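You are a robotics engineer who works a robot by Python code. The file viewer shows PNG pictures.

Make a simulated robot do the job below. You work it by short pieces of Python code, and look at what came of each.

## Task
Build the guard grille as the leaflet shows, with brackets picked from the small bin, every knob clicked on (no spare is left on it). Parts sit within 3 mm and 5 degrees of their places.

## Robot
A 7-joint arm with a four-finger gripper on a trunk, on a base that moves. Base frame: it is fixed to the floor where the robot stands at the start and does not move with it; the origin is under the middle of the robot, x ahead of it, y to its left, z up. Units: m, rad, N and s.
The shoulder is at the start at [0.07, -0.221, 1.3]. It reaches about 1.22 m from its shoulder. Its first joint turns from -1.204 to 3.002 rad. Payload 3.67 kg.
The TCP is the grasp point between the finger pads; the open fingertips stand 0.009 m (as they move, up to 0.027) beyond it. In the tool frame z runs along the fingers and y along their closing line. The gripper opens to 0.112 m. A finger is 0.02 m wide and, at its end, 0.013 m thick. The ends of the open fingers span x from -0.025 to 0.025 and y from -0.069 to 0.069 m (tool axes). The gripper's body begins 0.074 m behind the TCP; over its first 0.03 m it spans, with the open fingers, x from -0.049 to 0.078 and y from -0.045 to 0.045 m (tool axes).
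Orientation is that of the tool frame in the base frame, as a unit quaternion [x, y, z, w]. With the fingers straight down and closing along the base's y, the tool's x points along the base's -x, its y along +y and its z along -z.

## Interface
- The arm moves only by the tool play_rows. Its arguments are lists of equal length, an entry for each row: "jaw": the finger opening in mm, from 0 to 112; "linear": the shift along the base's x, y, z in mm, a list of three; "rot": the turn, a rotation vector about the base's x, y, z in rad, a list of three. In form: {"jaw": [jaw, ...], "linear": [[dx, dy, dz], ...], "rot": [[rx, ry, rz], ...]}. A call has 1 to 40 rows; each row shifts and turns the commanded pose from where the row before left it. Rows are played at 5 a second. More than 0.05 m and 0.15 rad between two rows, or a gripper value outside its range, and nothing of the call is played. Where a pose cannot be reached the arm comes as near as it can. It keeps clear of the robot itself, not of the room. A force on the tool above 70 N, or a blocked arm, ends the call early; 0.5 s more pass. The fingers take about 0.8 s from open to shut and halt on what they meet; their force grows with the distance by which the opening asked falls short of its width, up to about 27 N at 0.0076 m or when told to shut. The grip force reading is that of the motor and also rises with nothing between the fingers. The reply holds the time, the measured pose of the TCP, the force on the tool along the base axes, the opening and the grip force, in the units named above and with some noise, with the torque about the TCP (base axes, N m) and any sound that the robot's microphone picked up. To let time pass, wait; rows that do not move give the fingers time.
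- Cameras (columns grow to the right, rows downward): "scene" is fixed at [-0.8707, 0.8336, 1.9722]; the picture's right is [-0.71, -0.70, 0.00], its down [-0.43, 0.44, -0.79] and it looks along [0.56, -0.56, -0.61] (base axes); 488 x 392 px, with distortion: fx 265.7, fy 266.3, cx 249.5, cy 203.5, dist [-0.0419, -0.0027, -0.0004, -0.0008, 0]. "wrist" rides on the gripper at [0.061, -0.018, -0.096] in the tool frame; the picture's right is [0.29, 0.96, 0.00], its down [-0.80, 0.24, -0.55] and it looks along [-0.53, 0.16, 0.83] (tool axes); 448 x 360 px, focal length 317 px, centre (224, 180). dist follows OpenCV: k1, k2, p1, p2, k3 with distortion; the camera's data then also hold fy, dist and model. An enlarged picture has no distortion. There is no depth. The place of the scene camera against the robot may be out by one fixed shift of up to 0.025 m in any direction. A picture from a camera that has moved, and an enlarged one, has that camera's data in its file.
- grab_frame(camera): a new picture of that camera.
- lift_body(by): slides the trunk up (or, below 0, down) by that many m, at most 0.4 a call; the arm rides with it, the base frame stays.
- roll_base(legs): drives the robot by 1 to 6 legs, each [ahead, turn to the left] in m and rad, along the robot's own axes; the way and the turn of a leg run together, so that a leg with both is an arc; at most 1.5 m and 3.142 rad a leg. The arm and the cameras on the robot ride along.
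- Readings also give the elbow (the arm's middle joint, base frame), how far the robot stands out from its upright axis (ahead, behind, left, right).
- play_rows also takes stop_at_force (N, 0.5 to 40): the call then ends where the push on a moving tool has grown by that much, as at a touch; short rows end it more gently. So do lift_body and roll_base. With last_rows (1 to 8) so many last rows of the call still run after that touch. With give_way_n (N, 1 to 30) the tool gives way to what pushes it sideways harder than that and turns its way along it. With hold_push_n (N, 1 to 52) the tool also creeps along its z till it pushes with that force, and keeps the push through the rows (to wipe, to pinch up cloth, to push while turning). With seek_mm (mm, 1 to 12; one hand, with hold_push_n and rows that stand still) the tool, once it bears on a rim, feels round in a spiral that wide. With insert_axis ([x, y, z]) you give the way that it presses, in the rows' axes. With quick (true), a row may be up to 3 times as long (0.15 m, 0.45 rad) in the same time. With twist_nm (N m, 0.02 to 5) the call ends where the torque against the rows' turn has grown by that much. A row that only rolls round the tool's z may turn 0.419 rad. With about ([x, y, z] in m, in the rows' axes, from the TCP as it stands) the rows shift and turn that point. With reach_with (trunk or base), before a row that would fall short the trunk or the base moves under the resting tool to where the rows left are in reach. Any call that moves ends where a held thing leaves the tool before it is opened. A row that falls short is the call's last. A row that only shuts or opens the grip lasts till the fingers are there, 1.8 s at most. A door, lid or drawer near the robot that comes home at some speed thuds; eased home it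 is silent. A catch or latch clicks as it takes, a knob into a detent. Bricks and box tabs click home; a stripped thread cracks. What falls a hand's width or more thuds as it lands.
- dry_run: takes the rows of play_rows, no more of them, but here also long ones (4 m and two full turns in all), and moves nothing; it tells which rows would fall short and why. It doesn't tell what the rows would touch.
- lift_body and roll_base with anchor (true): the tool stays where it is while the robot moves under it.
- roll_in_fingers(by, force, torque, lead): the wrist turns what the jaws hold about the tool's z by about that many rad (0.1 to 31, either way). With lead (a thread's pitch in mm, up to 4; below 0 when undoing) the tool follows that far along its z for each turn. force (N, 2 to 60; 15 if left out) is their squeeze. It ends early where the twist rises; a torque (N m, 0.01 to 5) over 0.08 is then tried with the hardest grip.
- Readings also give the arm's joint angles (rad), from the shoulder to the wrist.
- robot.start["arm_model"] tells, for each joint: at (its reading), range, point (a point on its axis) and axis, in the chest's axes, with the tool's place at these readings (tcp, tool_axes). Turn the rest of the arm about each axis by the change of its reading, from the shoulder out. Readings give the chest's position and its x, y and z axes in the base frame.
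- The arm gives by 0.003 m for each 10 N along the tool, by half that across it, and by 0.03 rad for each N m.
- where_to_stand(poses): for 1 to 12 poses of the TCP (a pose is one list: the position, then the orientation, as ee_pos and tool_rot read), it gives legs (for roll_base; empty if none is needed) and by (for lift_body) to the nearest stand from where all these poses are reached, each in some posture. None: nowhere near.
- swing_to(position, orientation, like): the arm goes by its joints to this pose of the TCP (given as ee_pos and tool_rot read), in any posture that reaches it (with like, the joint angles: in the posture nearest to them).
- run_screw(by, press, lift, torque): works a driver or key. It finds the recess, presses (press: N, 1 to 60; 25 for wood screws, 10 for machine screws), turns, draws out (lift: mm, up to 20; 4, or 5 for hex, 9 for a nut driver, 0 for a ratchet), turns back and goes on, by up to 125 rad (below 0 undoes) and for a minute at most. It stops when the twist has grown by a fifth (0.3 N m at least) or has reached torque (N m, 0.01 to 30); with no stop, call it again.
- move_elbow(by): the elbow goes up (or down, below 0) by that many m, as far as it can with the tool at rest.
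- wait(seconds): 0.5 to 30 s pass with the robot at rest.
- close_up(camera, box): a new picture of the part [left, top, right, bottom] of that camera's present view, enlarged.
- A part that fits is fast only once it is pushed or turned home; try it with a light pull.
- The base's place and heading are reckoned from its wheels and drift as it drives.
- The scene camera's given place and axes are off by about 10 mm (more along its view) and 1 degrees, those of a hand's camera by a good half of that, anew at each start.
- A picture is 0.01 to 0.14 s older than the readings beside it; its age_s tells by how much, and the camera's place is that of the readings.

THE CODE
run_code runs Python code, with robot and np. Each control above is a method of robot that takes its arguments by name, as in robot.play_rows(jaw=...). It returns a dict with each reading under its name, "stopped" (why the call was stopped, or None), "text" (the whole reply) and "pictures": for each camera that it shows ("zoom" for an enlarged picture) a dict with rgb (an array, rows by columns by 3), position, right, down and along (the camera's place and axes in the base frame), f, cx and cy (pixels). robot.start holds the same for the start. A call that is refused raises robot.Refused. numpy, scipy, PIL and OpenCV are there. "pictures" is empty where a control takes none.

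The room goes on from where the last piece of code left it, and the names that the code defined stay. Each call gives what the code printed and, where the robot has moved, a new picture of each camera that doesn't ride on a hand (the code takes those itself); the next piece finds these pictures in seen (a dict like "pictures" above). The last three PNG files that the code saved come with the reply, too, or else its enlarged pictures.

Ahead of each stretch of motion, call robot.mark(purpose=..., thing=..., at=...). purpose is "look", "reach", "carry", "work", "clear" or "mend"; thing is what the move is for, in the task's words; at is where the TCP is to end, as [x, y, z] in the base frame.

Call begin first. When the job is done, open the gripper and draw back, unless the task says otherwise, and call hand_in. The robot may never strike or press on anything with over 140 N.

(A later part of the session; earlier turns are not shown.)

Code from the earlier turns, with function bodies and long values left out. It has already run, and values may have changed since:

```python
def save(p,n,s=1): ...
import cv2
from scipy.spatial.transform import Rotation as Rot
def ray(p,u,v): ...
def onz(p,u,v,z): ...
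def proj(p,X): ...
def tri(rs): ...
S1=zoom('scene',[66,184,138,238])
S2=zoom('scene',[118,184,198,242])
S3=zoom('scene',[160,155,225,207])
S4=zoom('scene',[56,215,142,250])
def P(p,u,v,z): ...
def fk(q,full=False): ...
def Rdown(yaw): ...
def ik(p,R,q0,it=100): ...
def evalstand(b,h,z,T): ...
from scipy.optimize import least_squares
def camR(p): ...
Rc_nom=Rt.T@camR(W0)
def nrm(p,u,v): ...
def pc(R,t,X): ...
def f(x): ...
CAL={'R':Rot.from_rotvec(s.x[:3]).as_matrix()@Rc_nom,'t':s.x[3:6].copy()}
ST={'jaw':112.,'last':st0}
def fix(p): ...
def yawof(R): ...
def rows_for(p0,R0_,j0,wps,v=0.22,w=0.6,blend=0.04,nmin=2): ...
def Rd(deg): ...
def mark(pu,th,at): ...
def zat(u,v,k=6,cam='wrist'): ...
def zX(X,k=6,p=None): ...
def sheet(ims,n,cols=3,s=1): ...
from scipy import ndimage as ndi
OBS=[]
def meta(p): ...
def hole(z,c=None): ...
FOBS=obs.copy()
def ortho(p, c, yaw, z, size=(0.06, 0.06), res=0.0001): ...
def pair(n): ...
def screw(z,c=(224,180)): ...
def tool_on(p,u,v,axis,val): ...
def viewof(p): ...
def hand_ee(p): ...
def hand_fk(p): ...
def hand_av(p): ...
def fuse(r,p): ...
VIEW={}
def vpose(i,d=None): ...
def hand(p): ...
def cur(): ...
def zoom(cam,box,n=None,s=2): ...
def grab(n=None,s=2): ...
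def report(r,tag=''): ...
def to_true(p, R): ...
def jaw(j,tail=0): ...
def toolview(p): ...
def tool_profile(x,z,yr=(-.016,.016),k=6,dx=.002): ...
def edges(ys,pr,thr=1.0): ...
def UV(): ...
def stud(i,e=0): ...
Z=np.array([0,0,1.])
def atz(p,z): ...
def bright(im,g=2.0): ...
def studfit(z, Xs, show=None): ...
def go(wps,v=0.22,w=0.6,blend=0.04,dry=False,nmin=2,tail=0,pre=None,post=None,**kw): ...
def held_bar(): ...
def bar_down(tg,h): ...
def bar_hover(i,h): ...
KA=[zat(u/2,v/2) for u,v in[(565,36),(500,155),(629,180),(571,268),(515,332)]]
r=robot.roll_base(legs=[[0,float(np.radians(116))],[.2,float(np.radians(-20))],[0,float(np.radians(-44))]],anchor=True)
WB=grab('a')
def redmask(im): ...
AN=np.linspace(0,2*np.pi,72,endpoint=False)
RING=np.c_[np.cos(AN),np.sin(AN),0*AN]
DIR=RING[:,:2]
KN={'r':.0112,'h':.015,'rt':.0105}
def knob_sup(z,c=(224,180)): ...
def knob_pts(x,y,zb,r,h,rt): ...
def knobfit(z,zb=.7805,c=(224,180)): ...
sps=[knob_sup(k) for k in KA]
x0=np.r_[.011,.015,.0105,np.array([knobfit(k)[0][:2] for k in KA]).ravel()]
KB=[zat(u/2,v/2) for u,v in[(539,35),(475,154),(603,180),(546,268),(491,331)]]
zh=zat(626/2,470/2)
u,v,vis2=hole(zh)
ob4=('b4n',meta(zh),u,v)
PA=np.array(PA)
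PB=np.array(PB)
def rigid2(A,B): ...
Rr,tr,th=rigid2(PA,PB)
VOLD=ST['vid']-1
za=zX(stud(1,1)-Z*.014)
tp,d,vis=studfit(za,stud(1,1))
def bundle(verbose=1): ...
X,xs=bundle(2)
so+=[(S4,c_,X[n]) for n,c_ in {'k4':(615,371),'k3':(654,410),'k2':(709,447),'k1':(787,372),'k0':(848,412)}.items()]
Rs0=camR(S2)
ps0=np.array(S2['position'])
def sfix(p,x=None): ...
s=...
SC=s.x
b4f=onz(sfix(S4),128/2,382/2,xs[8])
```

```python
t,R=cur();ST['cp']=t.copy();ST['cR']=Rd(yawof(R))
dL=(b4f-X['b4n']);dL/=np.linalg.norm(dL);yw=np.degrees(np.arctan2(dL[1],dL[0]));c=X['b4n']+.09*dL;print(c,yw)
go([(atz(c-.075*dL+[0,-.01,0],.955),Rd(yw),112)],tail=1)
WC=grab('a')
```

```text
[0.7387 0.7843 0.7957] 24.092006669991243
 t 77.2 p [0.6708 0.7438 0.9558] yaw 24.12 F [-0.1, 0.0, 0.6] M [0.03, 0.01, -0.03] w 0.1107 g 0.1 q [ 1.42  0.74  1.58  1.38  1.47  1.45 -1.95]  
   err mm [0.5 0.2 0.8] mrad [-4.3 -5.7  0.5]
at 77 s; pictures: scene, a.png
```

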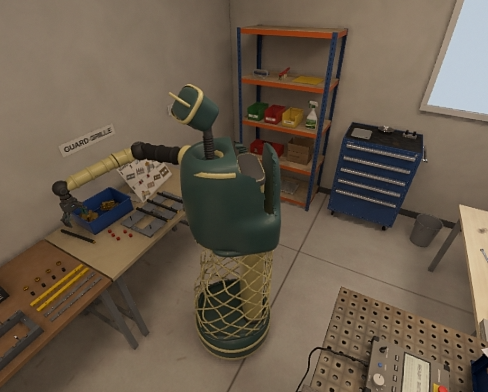

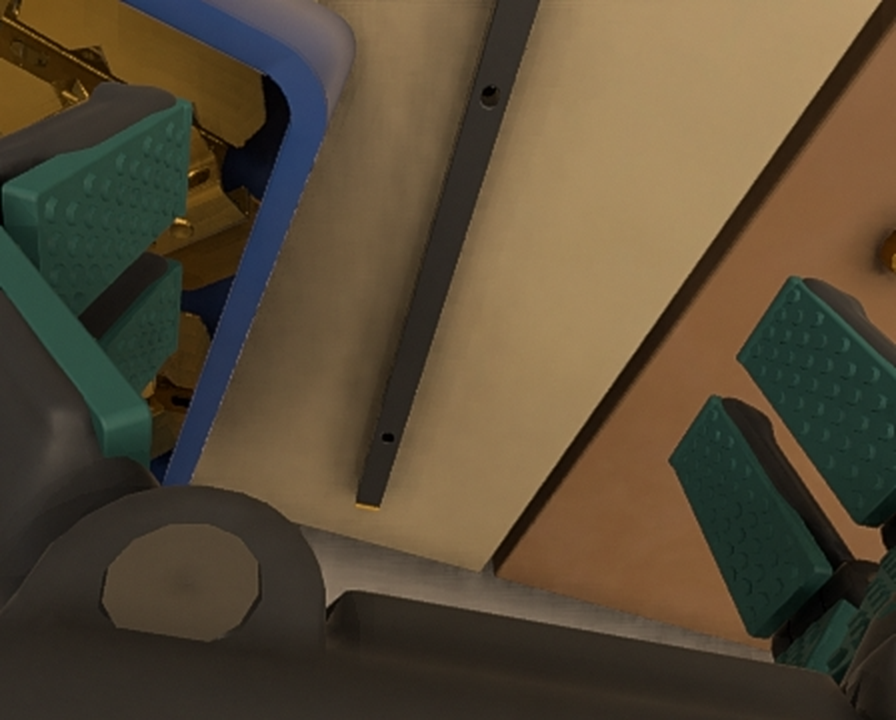

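```python
zn=zat(489/2,97/2);zf=zat(388/2,437/2);u,v,vis=hole(zf);OBS.append(('b4f',meta(zf),u,v))
try: u2,v2,vis2=hole(zn)
except Exception as e: vis2=zn['rgb']
sheet([vis,vis2],'b',2,1.5)
print(onz(fix(zf),u,v,xs[8]),onz(fix(zn),u2,v2,xs[8]))
for zr in(.885,.89):
    print(zr,[onz(fix(WC),a/2,b/2,zr) for a,b in[(326,122),(270,272),(191,484)]],[onz(fix(WC),a/2,b/2,zr) for a,b in[(289,120),(165,482)]],[onz(fix(WC),a/2,b/2,zr) for a,b in[(190,0),(280,42)]],[onz(fix(WB),a/2,b/2,zr) for a,b in[(160,431),(560,549),(560,610)]])
BC=zat(60,120,2.5);save(BC,'a',2)
Sg=zoom('scene',[45,170,125,240],'c')
```

```text
[0.8209 0.8217 0.7957] [0.6564 0.7445 0.7957]
0.885 [array([0.6784, 0.702 , 0.885 ]), array([0.7247, 0.7136, 0.885 ]), array([0.8197, 0.7375, 0.885 ])] [array([0.6841, 0.6945, 0.885 ]), array([0.825 , 0.7296, 0.885 ])] [array([0.6762, 0.6623, 0.885 ]), array([0.6701, 0.6831, 0.885 ])] [array([0.7194, 0.4871, 0.885 ]), array([0.6682, 0.6808, 0.885 ]), array([0.7057, 0.7166, 0.885 ])]
0.89 [array([0.6768, 0.702 , 0.89  ]), array([0.7218, 0.7132, 0.89  ]), array([0.8139, 0.7363, 0.89  ])] [array([0.6824, 0.6947, 0.89  ]), array([0.8192, 0.7287, 0.89  ])] [array([0.6747, 0.6634, 0.89  ]), array([0.6688, 0.6836, 0.89  ])] [array([0.7141, 0.4868, 0.89  ]), array([0.6642, 0.676 , 0.89  ]), array([0.7008, 0.7109, 0.89  ])]
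at 77 s; pictures: b.png, a.png, c.png
```

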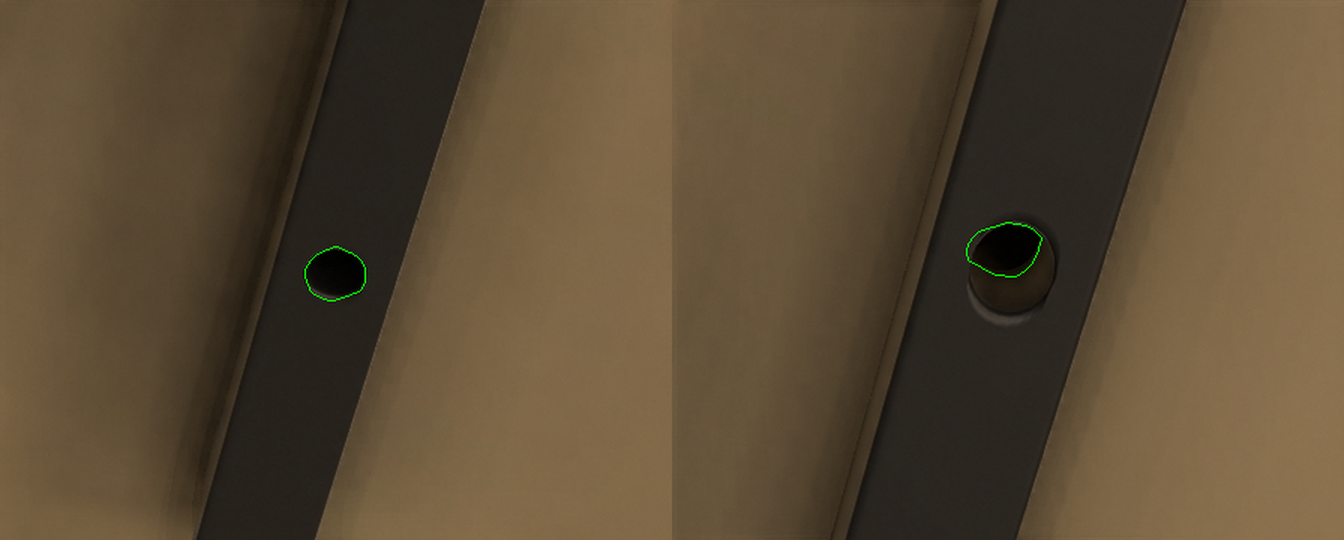

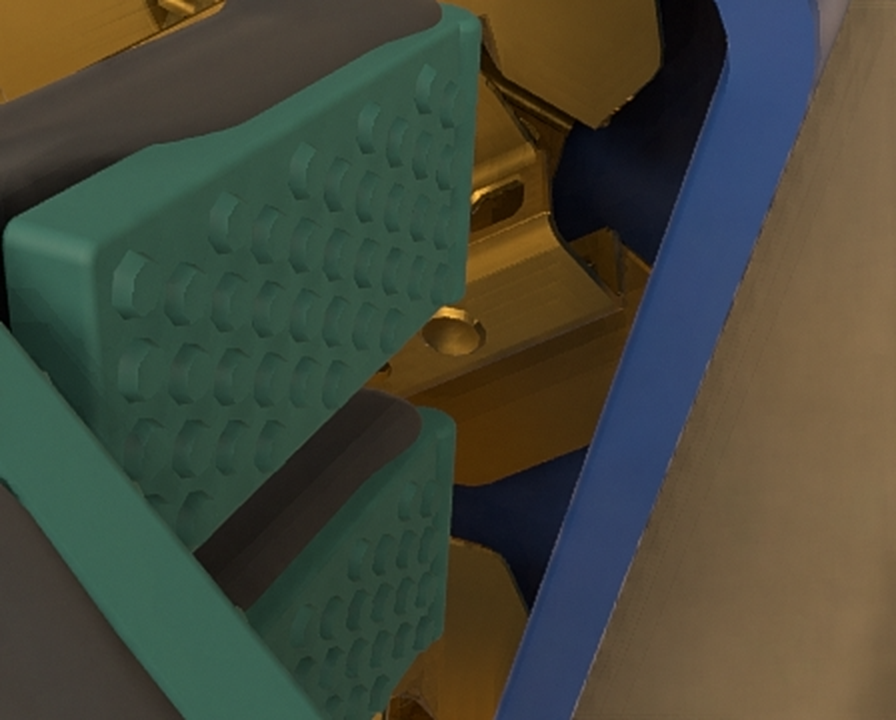

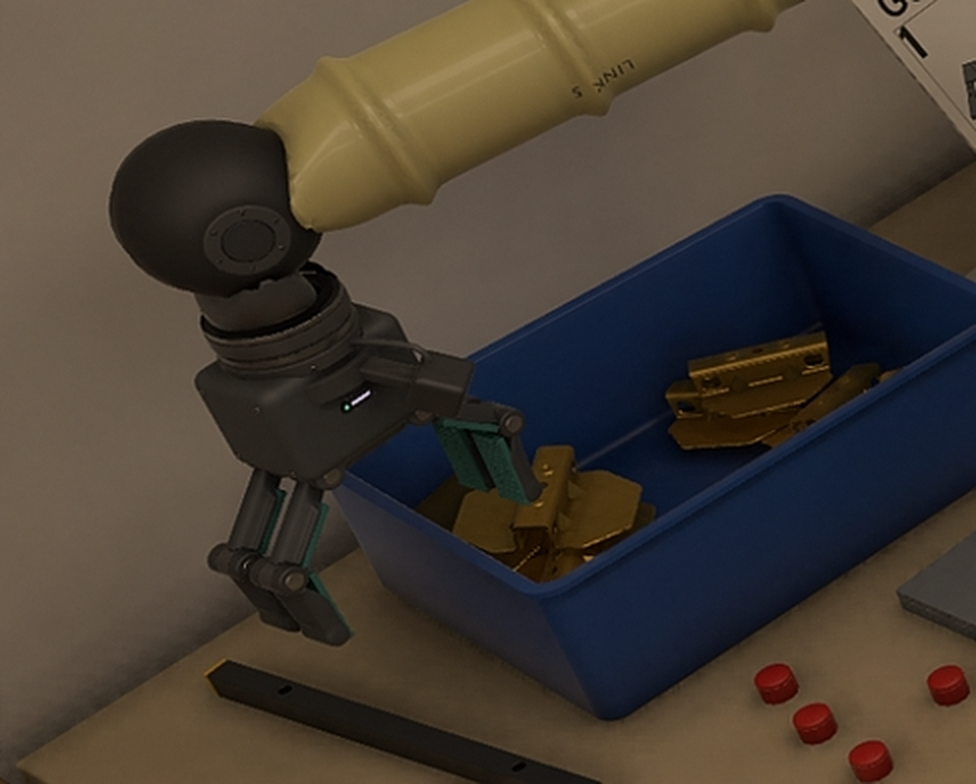

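```python
OBS.append(('b4n',meta(zn),226,179.3));X,xs=bundle(1);U,V=UV();yF=np.degrees(xs[14])
c,yw=pair('b4');print(c,yw)
BIAS={'r':np.array([-.003,-.004,0]),'p':np.zeros(3)}
ST['cR']=Rot.from_rotvec(BIAS['r']).as_matrix()@ST['cR']   # the command frame is re-based on the measured tilt
go([(atz(c+[0,.003,0],.94),Rd(yw),38),(atz(c,.84),Rd(yw),36)],v=.18,blend=.025)
W=grab('a');zoom('scene',[45,190,115,250],'b')
```

```text
x [-0.0043 -0.0073  0.0079  0.0585 -0.0226 -0.0986  0.0246  0.005   0.7958  0.8273  0.7913  0.1799  0.5909  0.2829  0.3086  0.105   0.0002 -0.0005 -0.0008]
sd [0.001  0.0011 0.0007 0.0002 0.0002 0.0002 0.0001 0.0001 0.0004 0.0003 0.0004 0.0002 0.0007 0.0004 0.0019 0.0001 0.0005 0.0004 0.0017]
rms 0.27259456497921136 big []
last view d [-0.2  0.4 -0.1  0.3  0.4 -0. ]
[0.7386 0.7841 0.7958] 24.79369328890226
 t 79.7 p [0.7377 0.784  0.839 ] yaw 24.70 F [-0.1, -0.5, 0.7] M [-0.03, -0.02, -0.01] w 0.0361 g 0.1 q [ 1.31  0.59  1.56  0.99  1.48  1.32 -2.19]  
   err mm [-0.8 -0.1 -1. ] mrad [ 0.1  3.4 -1.7]
at 80 s; pictures: scene, a.png, b.png
```

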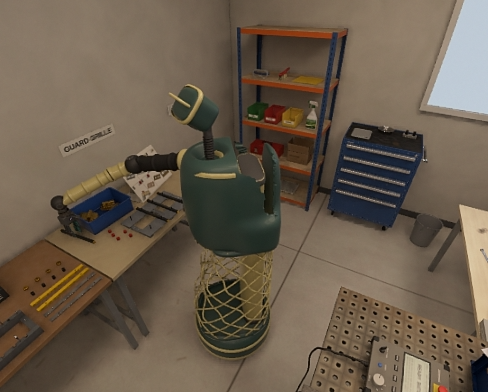

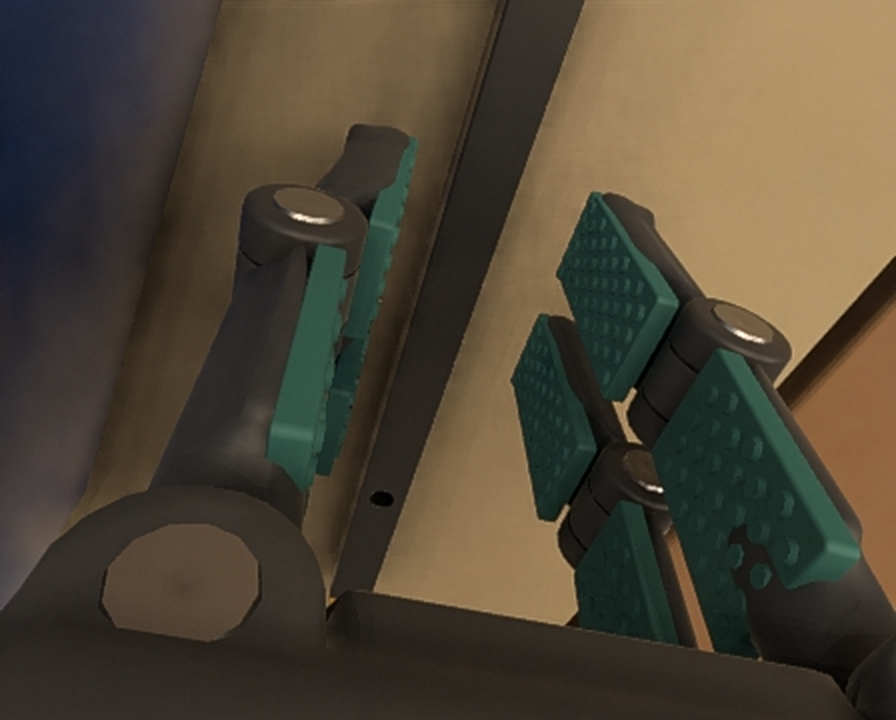

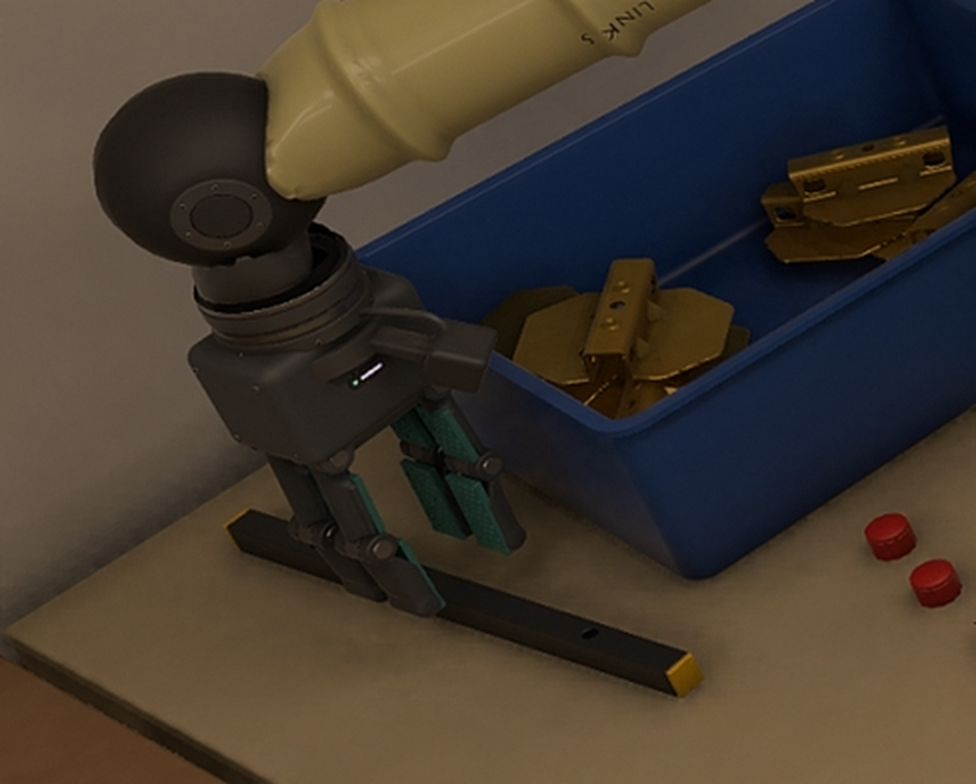

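```python
go([(atz(c+[.0005,0,0],.8125),Rd(yw),34)],v=.08);jaw(0)
h=held_bar()
tg=stud(1)+U*(0.090+h[0])*.8
mark('carry','bar',atz(tg,.827))
go([(atz(ST['cp'],.955),ST['cR'],0),(atz(tg+[.02,.04,0],.95),Rd(yF),0),(atz(tg,.90),Rd(yF),0),(atz(tg,.869),Rd(yF),0)],v=.22,blend=.04,tail=2)
t,R=cur();print('off',(t-tg)@U,(t-tg)@V,yawof(R)-yF,R[:,2]);W=grab('a')
def showX(Ps,n='b',k=6,s=1.5):
    ims=[];zs_=[]
    for P_ in Ps:
        z=zX(P_,k);im=z['rgb'].copy();u,v=proj(fix(z),P_)[0];cv2.drawMarker(im,(int(u),int(v)),(0,255,0),0,14);ims.append(im);zs_.append(z);print(round(u,1),round(v,1))
    sheet(ims,n,min(3,len(ims)),s);return zs_
zz=showX([X['t3'],stud(2,1)])
```

```text
t 81.4 p [0.7392 0.7829 0.8133] yaw 24.69 F [0.5, 0.5, 0.1] M [0.01, -0.01, 0.01] w 0.0345 g 0.2 q [ 1.29  0.57  1.55  0.95  1.48  1.29 -2.2 ]  
   err mm [ 0.2 -1.2  0.8] mrad [ 1.   4.6 -1.8]
 t 82.0 p [0.7391 0.7834 0.813 ] yaw 24.73 F [-0.9, -0.5, -0.1] M [0.12, -0.27, -0.06] w 0.0154 g 26.5 q [ 1.29  0.57  1.55  0.95  1.48  1.29 -2.21]  ['mean force: [-0.06, 0.14, 0.19]']
held: top 0.01716470477336951 hole [-0.0908  0.      0.0172]
0.046 [(-7.65, -5.0), (7.05, 7.7)]
-0.07 [(-7.45, -5.1), (7.2, 7.6)]
 t 86.1 p [0.5434 0.4297 0.8694] yaw 17.80 F [-0.7, 0.1, -2.3] M [-0.03, 0.0, -0.02] w 0.0154 g 27.2 q [ 1.25  1.28  1.47  2.16  1.26  1.28 -1.56]  ['mean force: [0.0, -0.2, -2.17]']
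   err mm [ 0.9 -3.   0.4] mrad [0.8 2.5 2. ]
off -2.1691077348613486e-05 -0.0031608104055506356 0.11327465058118946 [-0.0025  0.0008 -1.    ]
224.0 180.2
117.1 180.3
at 86 s; pictures: scene, a.png, b.png
```

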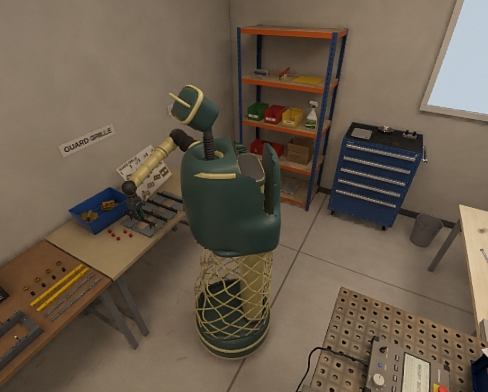

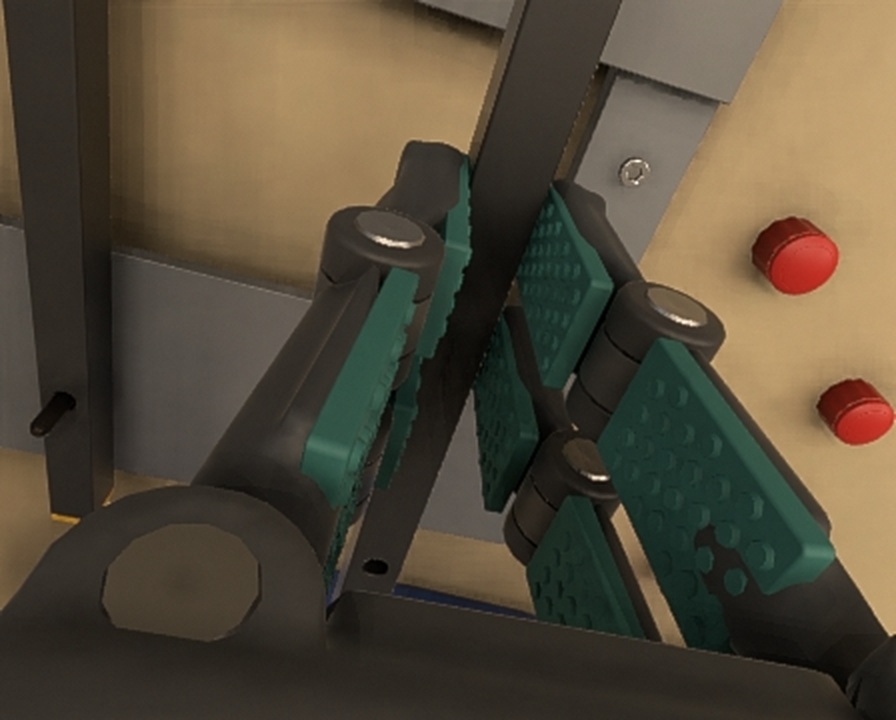

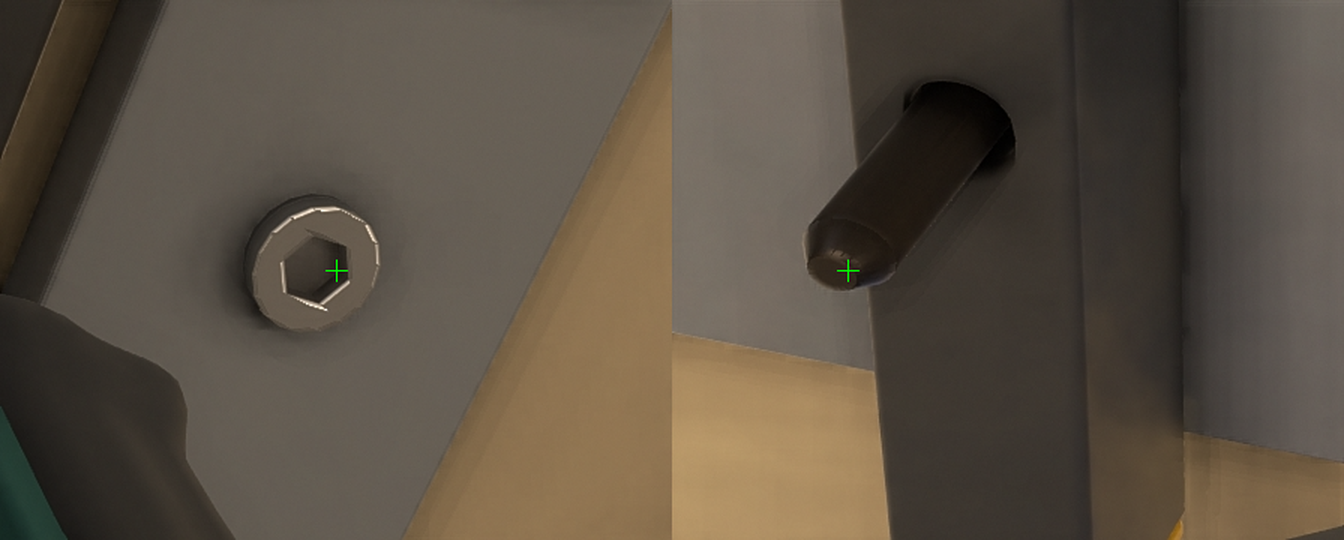

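```python
OBS.append(('t3',meta(zz[0]),315/1.5,270/1.5));OBS.append(('s2f',meta(zz[1]),(833-672)/1.5,272/1.5))
X,xs=bundle(1);U,V=UV();yF=np.degrees(xs[14])
tg=stud(1)+U*(0.090+h[0])*.8;t,R=cur();print('off',(t-tg)@U,(t-tg)@V,yawof(R)-yF,R[:,2],'cmd off',(ST['cp']-tg)@U,(ST['cp']-tg)@V)
```

```text
x [-0.004  -0.0073  0.0079  0.0585 -0.0226 -0.0986  0.0246  0.005   0.7958  0.8272  0.7912  0.1799  0.5915  0.2824  0.3097  0.105   0.0004 -0.0004  0.001 ]
sd [0.001  0.0011 0.0007 0.0002 0.0002 0.0002 0.0001 0.0001 0.0004 0.0003 0.0003 0.0001 0.0005 0.0003 0.0015 0.0001 0.0004 0.0004 0.0013]
rms 0.2706298117771316 big []
last view d [-0.3  0.4  0.1  0.2  0.2  0.1]
off -0.0004076264985384215 -0.0021360061655602003 0.05393900055699419 [-0.0027  0.001  -1.    ] cmd off -0.00025713162168742405 0.0005773458649563544
at 86 s; pictures: none, as the robot has not moved
```

```python
zs=.7955+.015+h[2];a=tg+V*.0013
r=go([(atz(a,.866),Rd(yF),0),(atz(a,zs-.002),Rd(yF),0)],v=.025,blend=.001,stop_at_force=6);print(zs);W=grab('a')
t,R=cur();print('off',(t-tg)@U,(t-tg)@V)
```

```text
t 89.2 p [0.5434 0.4325 0.8292] yaw 17.82 F [0.6, -0.7, -0.7] M [-0.02, 0.08, 0.04] w 0.0154 g 27.0 q [ 1.22  1.25  1.42  2.12  1.22  1.22 -1.55] STOP stopped in row 12: the force on the tool changed by as much as was asked; the commanded pose now lies on the row's line, as far along as the tool got ["stopped in row 12: the force on the tool changed by as much as was asked; the commanded pose now lies on the row's line, as far along as the tool got"]
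   err mm [ 0.9 -1.   3.6] mrad [0.6 3.8 1.2]
0.8276647047733695
off 0.0005502900517020229 2.4444777533174257e-05
at 89 s; pictures: scene, a.png
```

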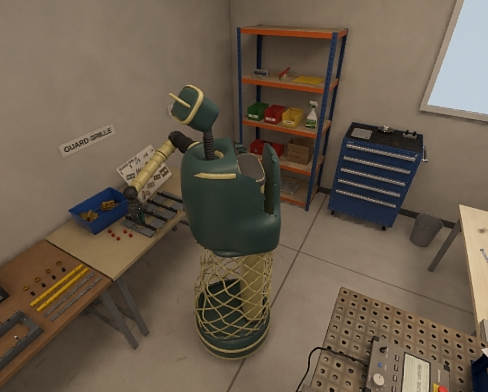

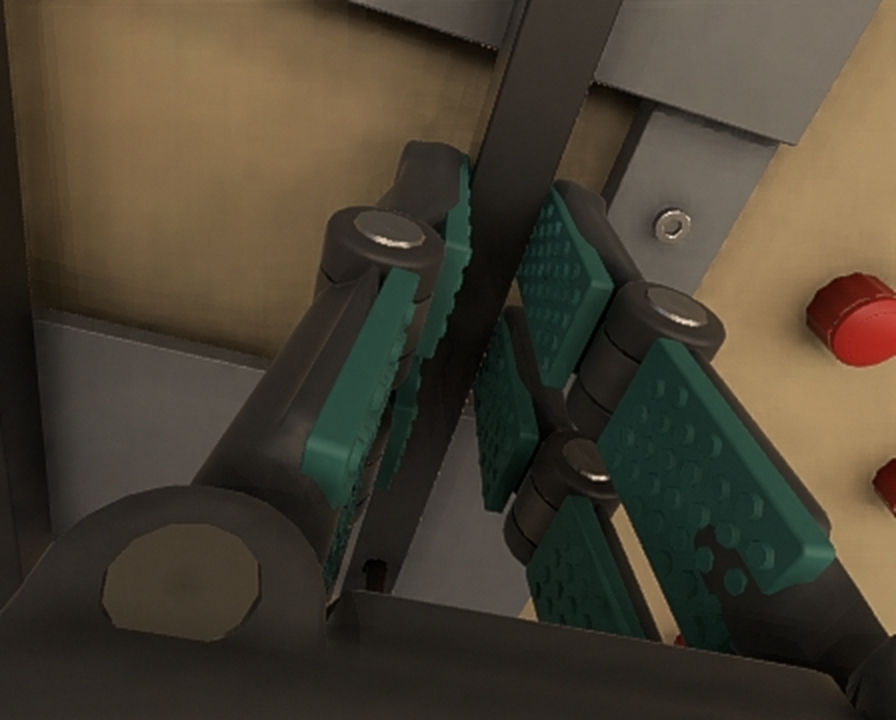

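```python
mark('clear','bar',atz(ST['cp'],.89))
jaw(40)
yB=14.1;UB=np.array([np.cos(np.radians(yB)),np.sin(np.radians(yB)),0]);VB=np.array([-UB[1],UB[0],0]);CB=np.array([.826,.569,.783])
mark('reach','bracket',[.8,.65,.85])
go([(atz(ST['cp'],.93),ST['cR'],50),(atz(CB-.10*UB-.025*VB,1.01),Rd(yB),112)],v=.22,blend=.06,tail=1)
WD=grab('a');zoom('scene',[118,184,198,242],'b')
```

```text
t 89.8 p [0.5437 0.4324 0.83  ] yaw 17.78 F [-0.7, -0.1, 0.4] M [-0.01, 0.0, 0.0] w 0.0398 g 0.0 q [ 1.22  1.25  1.42  2.11  1.22  1.22 -1.55]  ['mean force: [0.43, 0.04, -0.33]']
 t 92.3 p [0.7359 0.5182 1.0096] yaw 14.29 F [0.5, 0.6, 0.5] M [0.02, 0.01, 0.01] w 0.112 g 0.0 q [ 1.49  1.19  1.55  1.73  1.53  1.48 -1.88]  
   err mm [ 0.8 -2.2 -0.4] mrad [3.1 0.7 3.3]
at 92 s; pictures: scene, a.png, b.png
```

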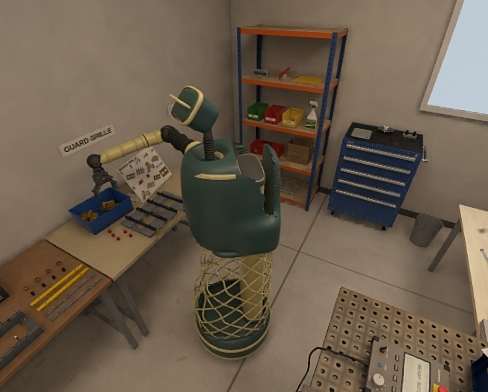

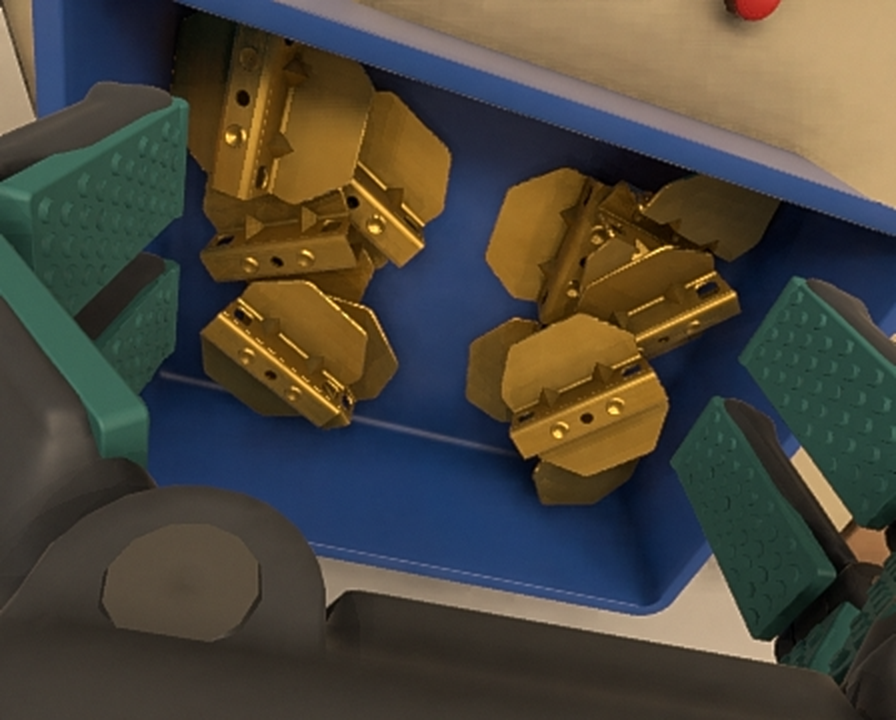

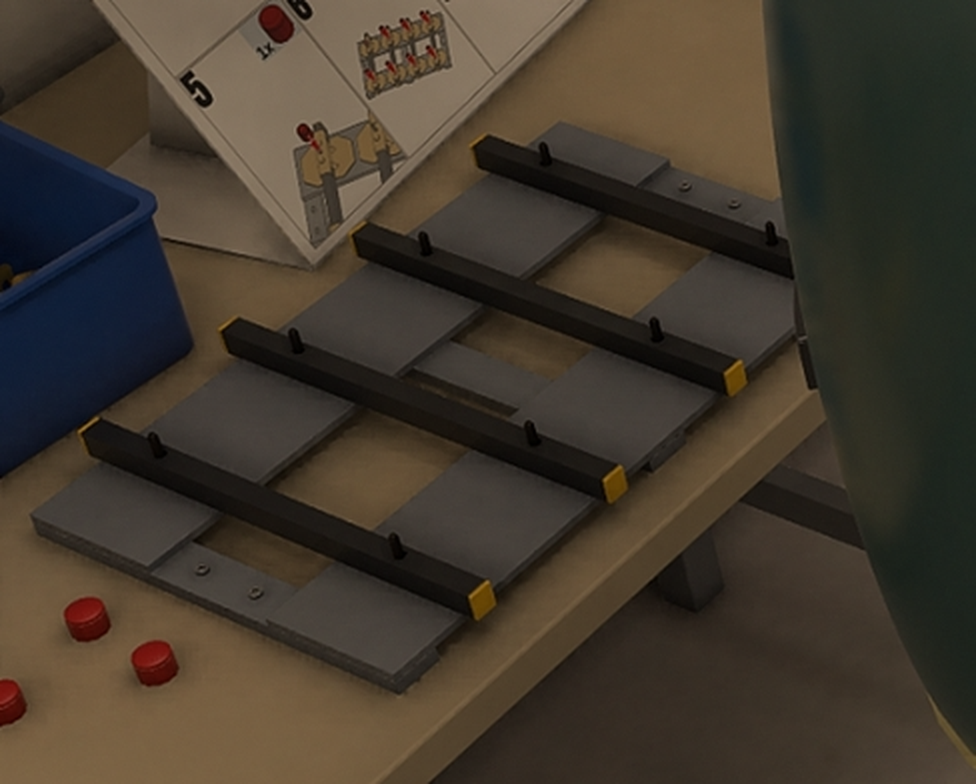

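```python
DF=zat(292,203,3.3);save(DF,'a',3)
DD=zat(147,172,3.3);save(DD,'b',3)
DA=zat(150,65,2.8);save(DA,'c',3)
DL=zat(305,165,2);DR=zat(150,110,1.6)
```

```text
at 92 s; pictures: a.png, b.png, c.png
```

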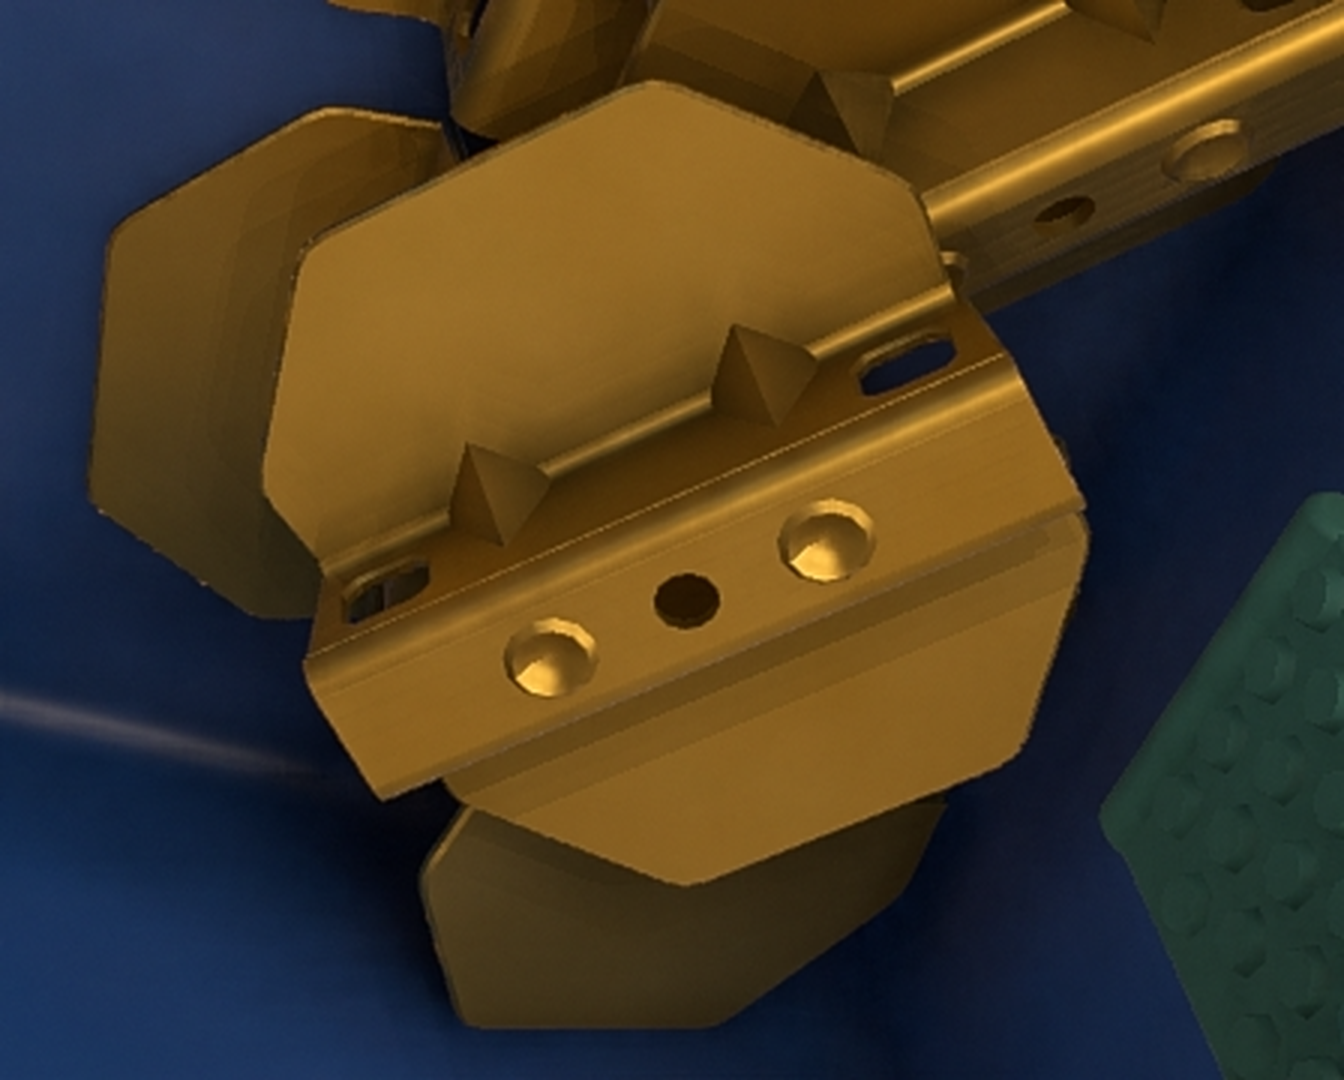

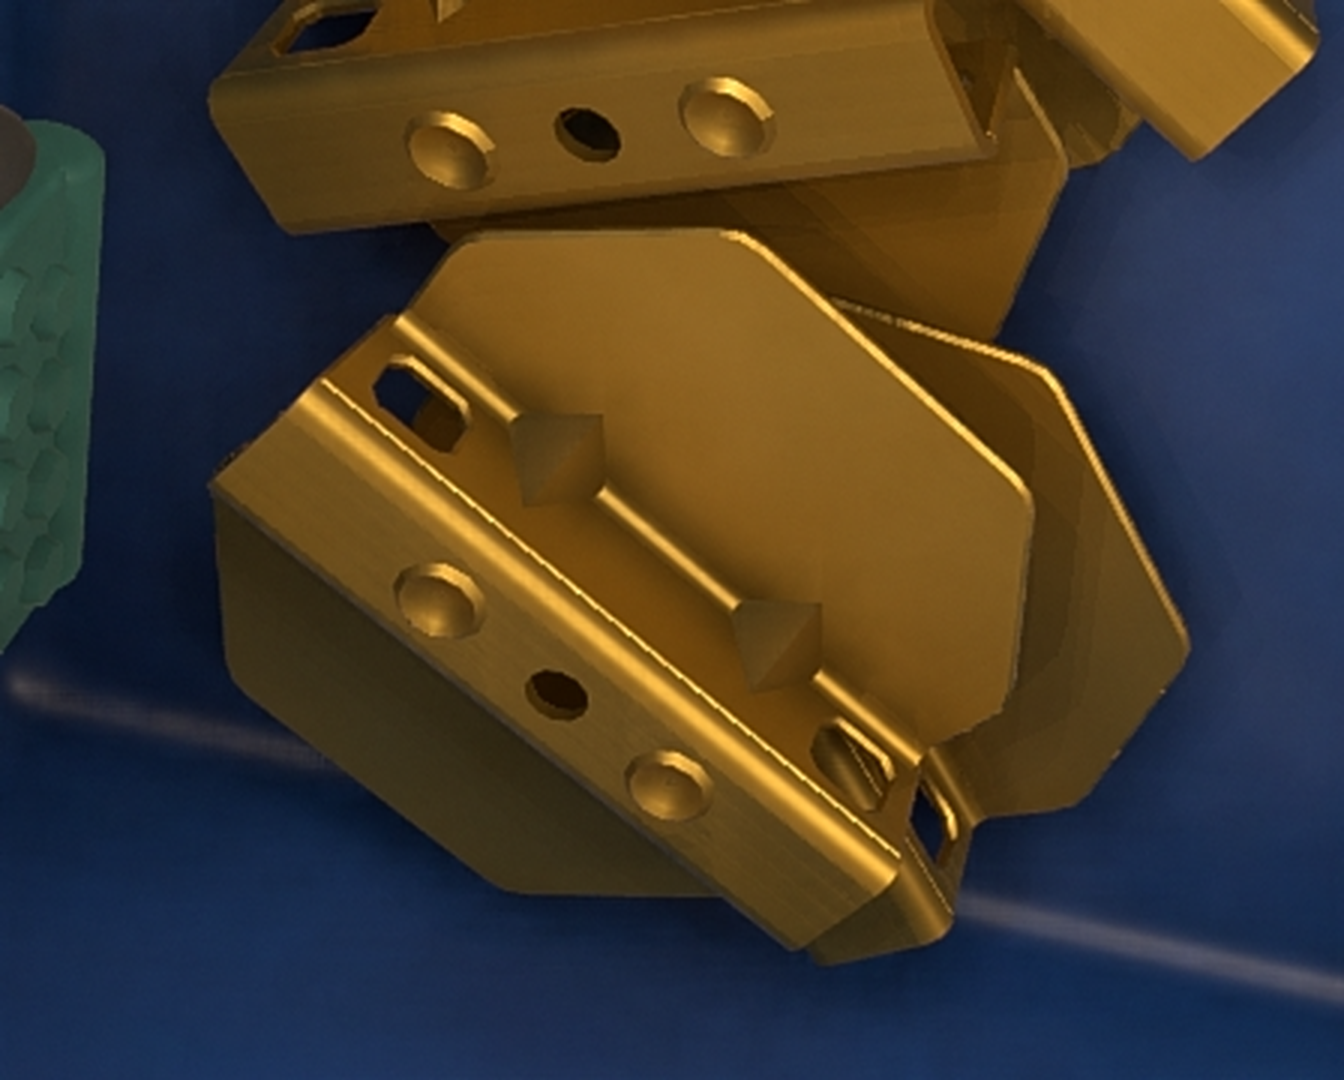

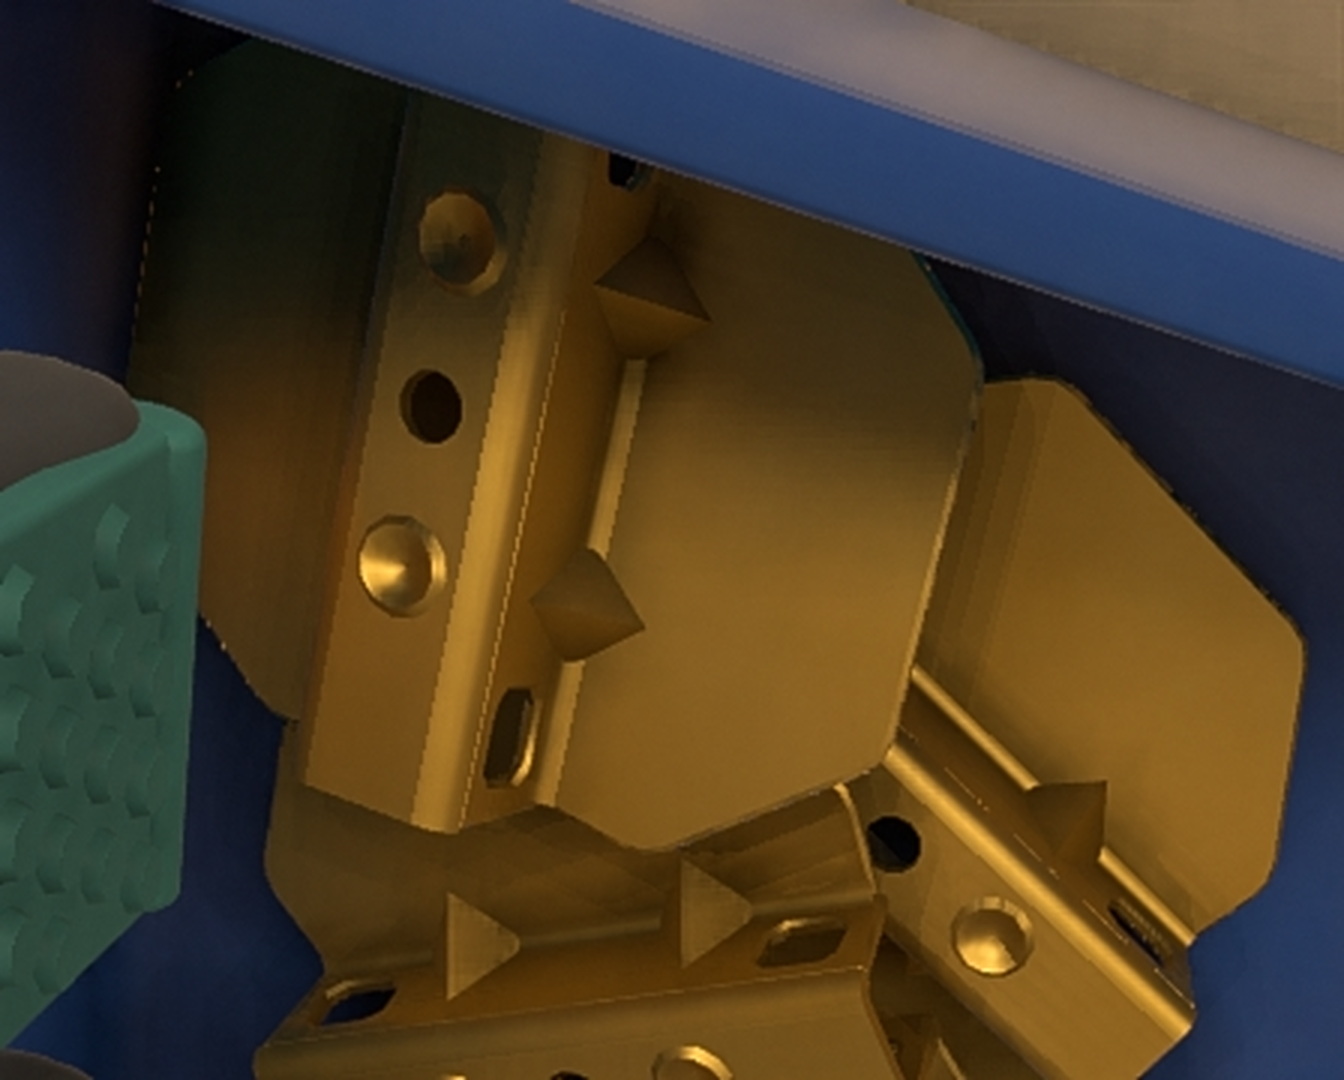

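```python
SF=zoom('scene',[74,200,108,226]);SD=zoom('scene',[96,190,130,216])
DIMN=['L','w','H','W','a','b','d','g','gy','gz','r']
DIM0=np.array([.045,.010,.016,.048,.022,.022,.017,.017,.019,.009,.003])
def kp(n,D):
    L,w,H,W,a,b,d,g,gy,gz,r=D
    if n=='h': return np.zeros(3)
    sx=1 if n[1]=='+' else -1;sy=(1 if n[2]=='+' else -1) if len(n)>2 else 0
    return np.array({'d':[sx*d,0,0],'o':[sx*a,sy*W,-H],'c':[sx*L,sy*b,-H],'g':[sx*g,sy*gy,-H],'u':[sx*g,sy*w,-H+gz],'w':[sx*L,sy*w,-r],'t':[sx*L,sy*(w-r*.3),-r*.3]}[n[0]],float)
def T_(p6): return p6[:3],Rot.from_rotvec(p6[3:]).as_matrix()
obsF=[(fix(DF),3,{'h':(687,601),'d+':(827,540),'d-':(551,657),'o++':(652,79),'o-+':(304,243),'c++':(916,185),'c-+':(259,488),'o+-':(1023,758),'o--':(686,888),'g++':(735,324),'g-+':(470,444),'u++':(777,426),'u-+':(502,546),'w++':(1003,355),'w-+':(305,660),'t+-':(1084,507),'t--':(383,799)}),
(sfix(SF),2,{'h':(435,405),'d+':(425,443),'d-':(448,366),'o++':(655,512),'o-+':(682,405),'c++':(530,560),'c-+':(590,367),'o--':(243,427),'o+-':(210,525),'c+-':(320,573)})]
obsD=[(fix(DD),3,{'h':(557,694),'d+':(668,785),'d-':(440,600),'o-+':(742,230),'o++':(1034,495),'c-+':(467,231),'c++':(1010,706),'o--':(231,680),'o+-':(505,894),'g-+':(603,415),'g++':(820,602),'u-+':(526,505),'u++':(752,690),'w-+':(322,380),'w++':(900,857)}),
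(sfix(SD),2,{'h':(345,345),'d+':(277,360),'d-':(412,327),'o++':(292,513),'o-+':(472,468),'c++':(205,485),'c-+':(535,415)})]
def kres(p6,ob,D):
    t,R=T_(p6);res=[]
    for p,sc_,d in ob:
        for n,c_ in d.items(): res+=list((proj(p,R@kp(n,D)+t)[0]-np.array(c_)/sc_)/(1. if sc_==3 else 4.))
    return res
def init6(ob,z=.83):
    p,sc_,d=ob[0];h_=onz(p,*np.array(d['h'])/sc_,z);e=onz(p,*np.array(d['d+'])/sc_,z)-h_;return np.r_[h_,0,0,np.arctan2(e[1],e[0])]
s=least_squares(lambda x:np.r_[kres(x[:6],obsF,x[12:]),kres(x[6:12],obsD,x[12:])],np.r_[init6(obsF),init6(obsD),DIM0],x_scale=1e-2,loss='soft_l1')
DIM=s.x[12:];print(dict(zip(DIMN,np.round(DIM*1000,1))),s.fun.std());print(np.round(s.fun,1))
def desc(t,R): return 'p %s yaw %.1f tilt %.1f n %s'%(t,np.degrees(np.arctan2(R[1,0],R[0,0])),np.degrees(np.arccos(R[2,2])),R[:,2])
BR={'F':T_(s.x[:6]),'D':T_(s.x[6:12])}
for k,v in BR.items(): print(k,desc(*v))
```

```text
{'L': np.float64(40.4), 'w': np.float64(10.0), 'H': np.float64(19.8), 'W': np.float64(47.9), 'a': np.float64(20.9), 'b': np.float64(23.8), 'd': np.float64(16.0), 'g': np.float64(16.1), 'gy': np.float64(17.7), 'gz': np.float64(10.6), 'r': np.float64(3.5)} 0.6762691941377194
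[-0.3 -0.1 -0.3  0.4 -0.2  0.5  0.5 -0.4 -0.4  1.4  2.2 -0.7 -1.7  0.4 -0.6 -0.   0.4  0.5  0.   0.1  0.   0.  -0.2 -0.1  0.9 -0.3 -0.2  0.   1.2 -0.7 -1.2
  0.8  2.  -0.4  0.8 -0.1  0.6  0.1  0.7 -0.1  1.  -0.1  0.9  0.5  0.9  0.6  0.3 -0.   0.6 -0.1  0.4  0.7 -1.   0.2  0.2  0.2  0.6  0.2  0.5  0.1  0.4 -0.1
 -0.9 -0.9 -2.5 -0.3  0.4  1.6 -0.4 -0.3  0.4 -0.2 -0.4 -0.5  0.1 -0.   0.1 -0.3 -0.4  0.7  0.8  0.4 -0.6  0.3  0.6 -0.2  0.6 -0.2  0.6  0.2 -0.   0.3 -0.1
  0.8 -0.2  0.6  1.4 -0.3]
F p [0.831  0.655  0.8488] yaw 152.1 tilt 10.5 n [-0.061  -0.1722  0.9832]
D p [0.9037 0.502  0.8301] yaw 72.7 tilt 6.6 n [ 0.0838 -0.0784  0.9934]
at 92 s; pictures: 256_zoom.png, 257_zoom.png
```

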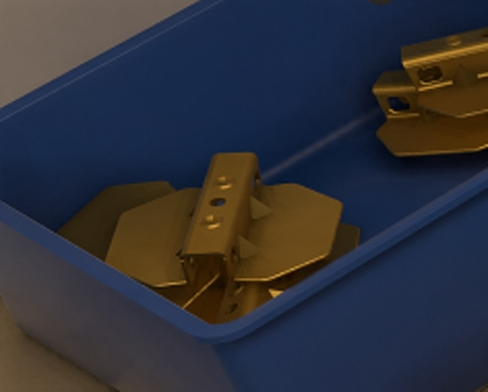

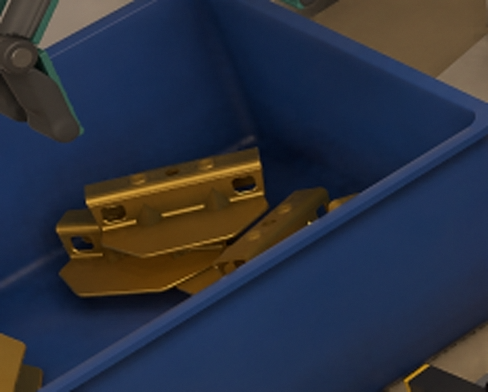

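```python
D2=zat(312,135,2.8);save(D2,'a',3)
D3=zat(165,115,3);save(D3,'b',3)
def bc(P_): return np.array([(P_-CB)@UB,(P_-CB)@VB,P_[2]])
p=fix(WD)
for nm,z,L_ in[('near in',.886,[(200,8),(540,125),(890,228)]),('near out',.886,[(330,8),(810,175)]),('far in',.886,[(330,548),(620,603)]),('far out',.886,[(330,557),(630,614)]),('left in',.886,[(700,548),(662,598)]),('left out',.886,[(708,552)]),('right in',.886,[(62,20),(66,90)]),('right out',.886,[(33,20),(37,100)]),('floor far',.783,[(165,375),(370,422),(505,453)])]:
    print(nm,[bc(onz(p,a/2,b/2,z))[:2] for a,b in L_])
print([bc(onz(sfix(S1),a/2,b/2,.783))[:2] for a,b in[(650,233),(370,395)]])
print('left from WC',[bc(onz(fix(WC),a/2,b/2,.886))[:2] for a,b in[(326,122),(191,484),(289,120),(165,482),(190,0),(130,0)]])
```

```text
near in [array([-0.1177, -0.1165]), array([-0.1147, -0.0037]), array([-0.1169,  0.135 ])]
near out [array([-0.129 , -0.0783]), array([-0.1258,  0.0945])]
far in [array([ 0.1195, -0.0321]), array([0.1208, 0.1367])]
far out [array([ 0.1268, -0.0308]), array([0.1288, 0.1468])]
left in [array([0.065 , 0.1571]), array([0.1099, 0.1578])]
left out [array([0.0667, 0.1628])]
right in [array([-0.1023, -0.1572]), array([-0.0812, -0.1568])]
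right out [array([-0.0997, -0.1658]), array([-0.0752, -0.1661])]
floor far [array([ 0.1142, -0.1534]), array([ 0.1157, -0.0214]), array([0.1168, 0.074 ])]
[array([ 0.1148, -0.1549]), array([0.119 , 0.0197])]
left from WC [array([-0.1112,  0.1653]), array([0.0335, 0.1652]), array([-0.1075,  0.1567]), array([0.0368, 0.1563]), array([-0.1229,  0.1276]), array([-0.1168,  0.1151])]
at 92 s; pictures: a.png, b.png
```

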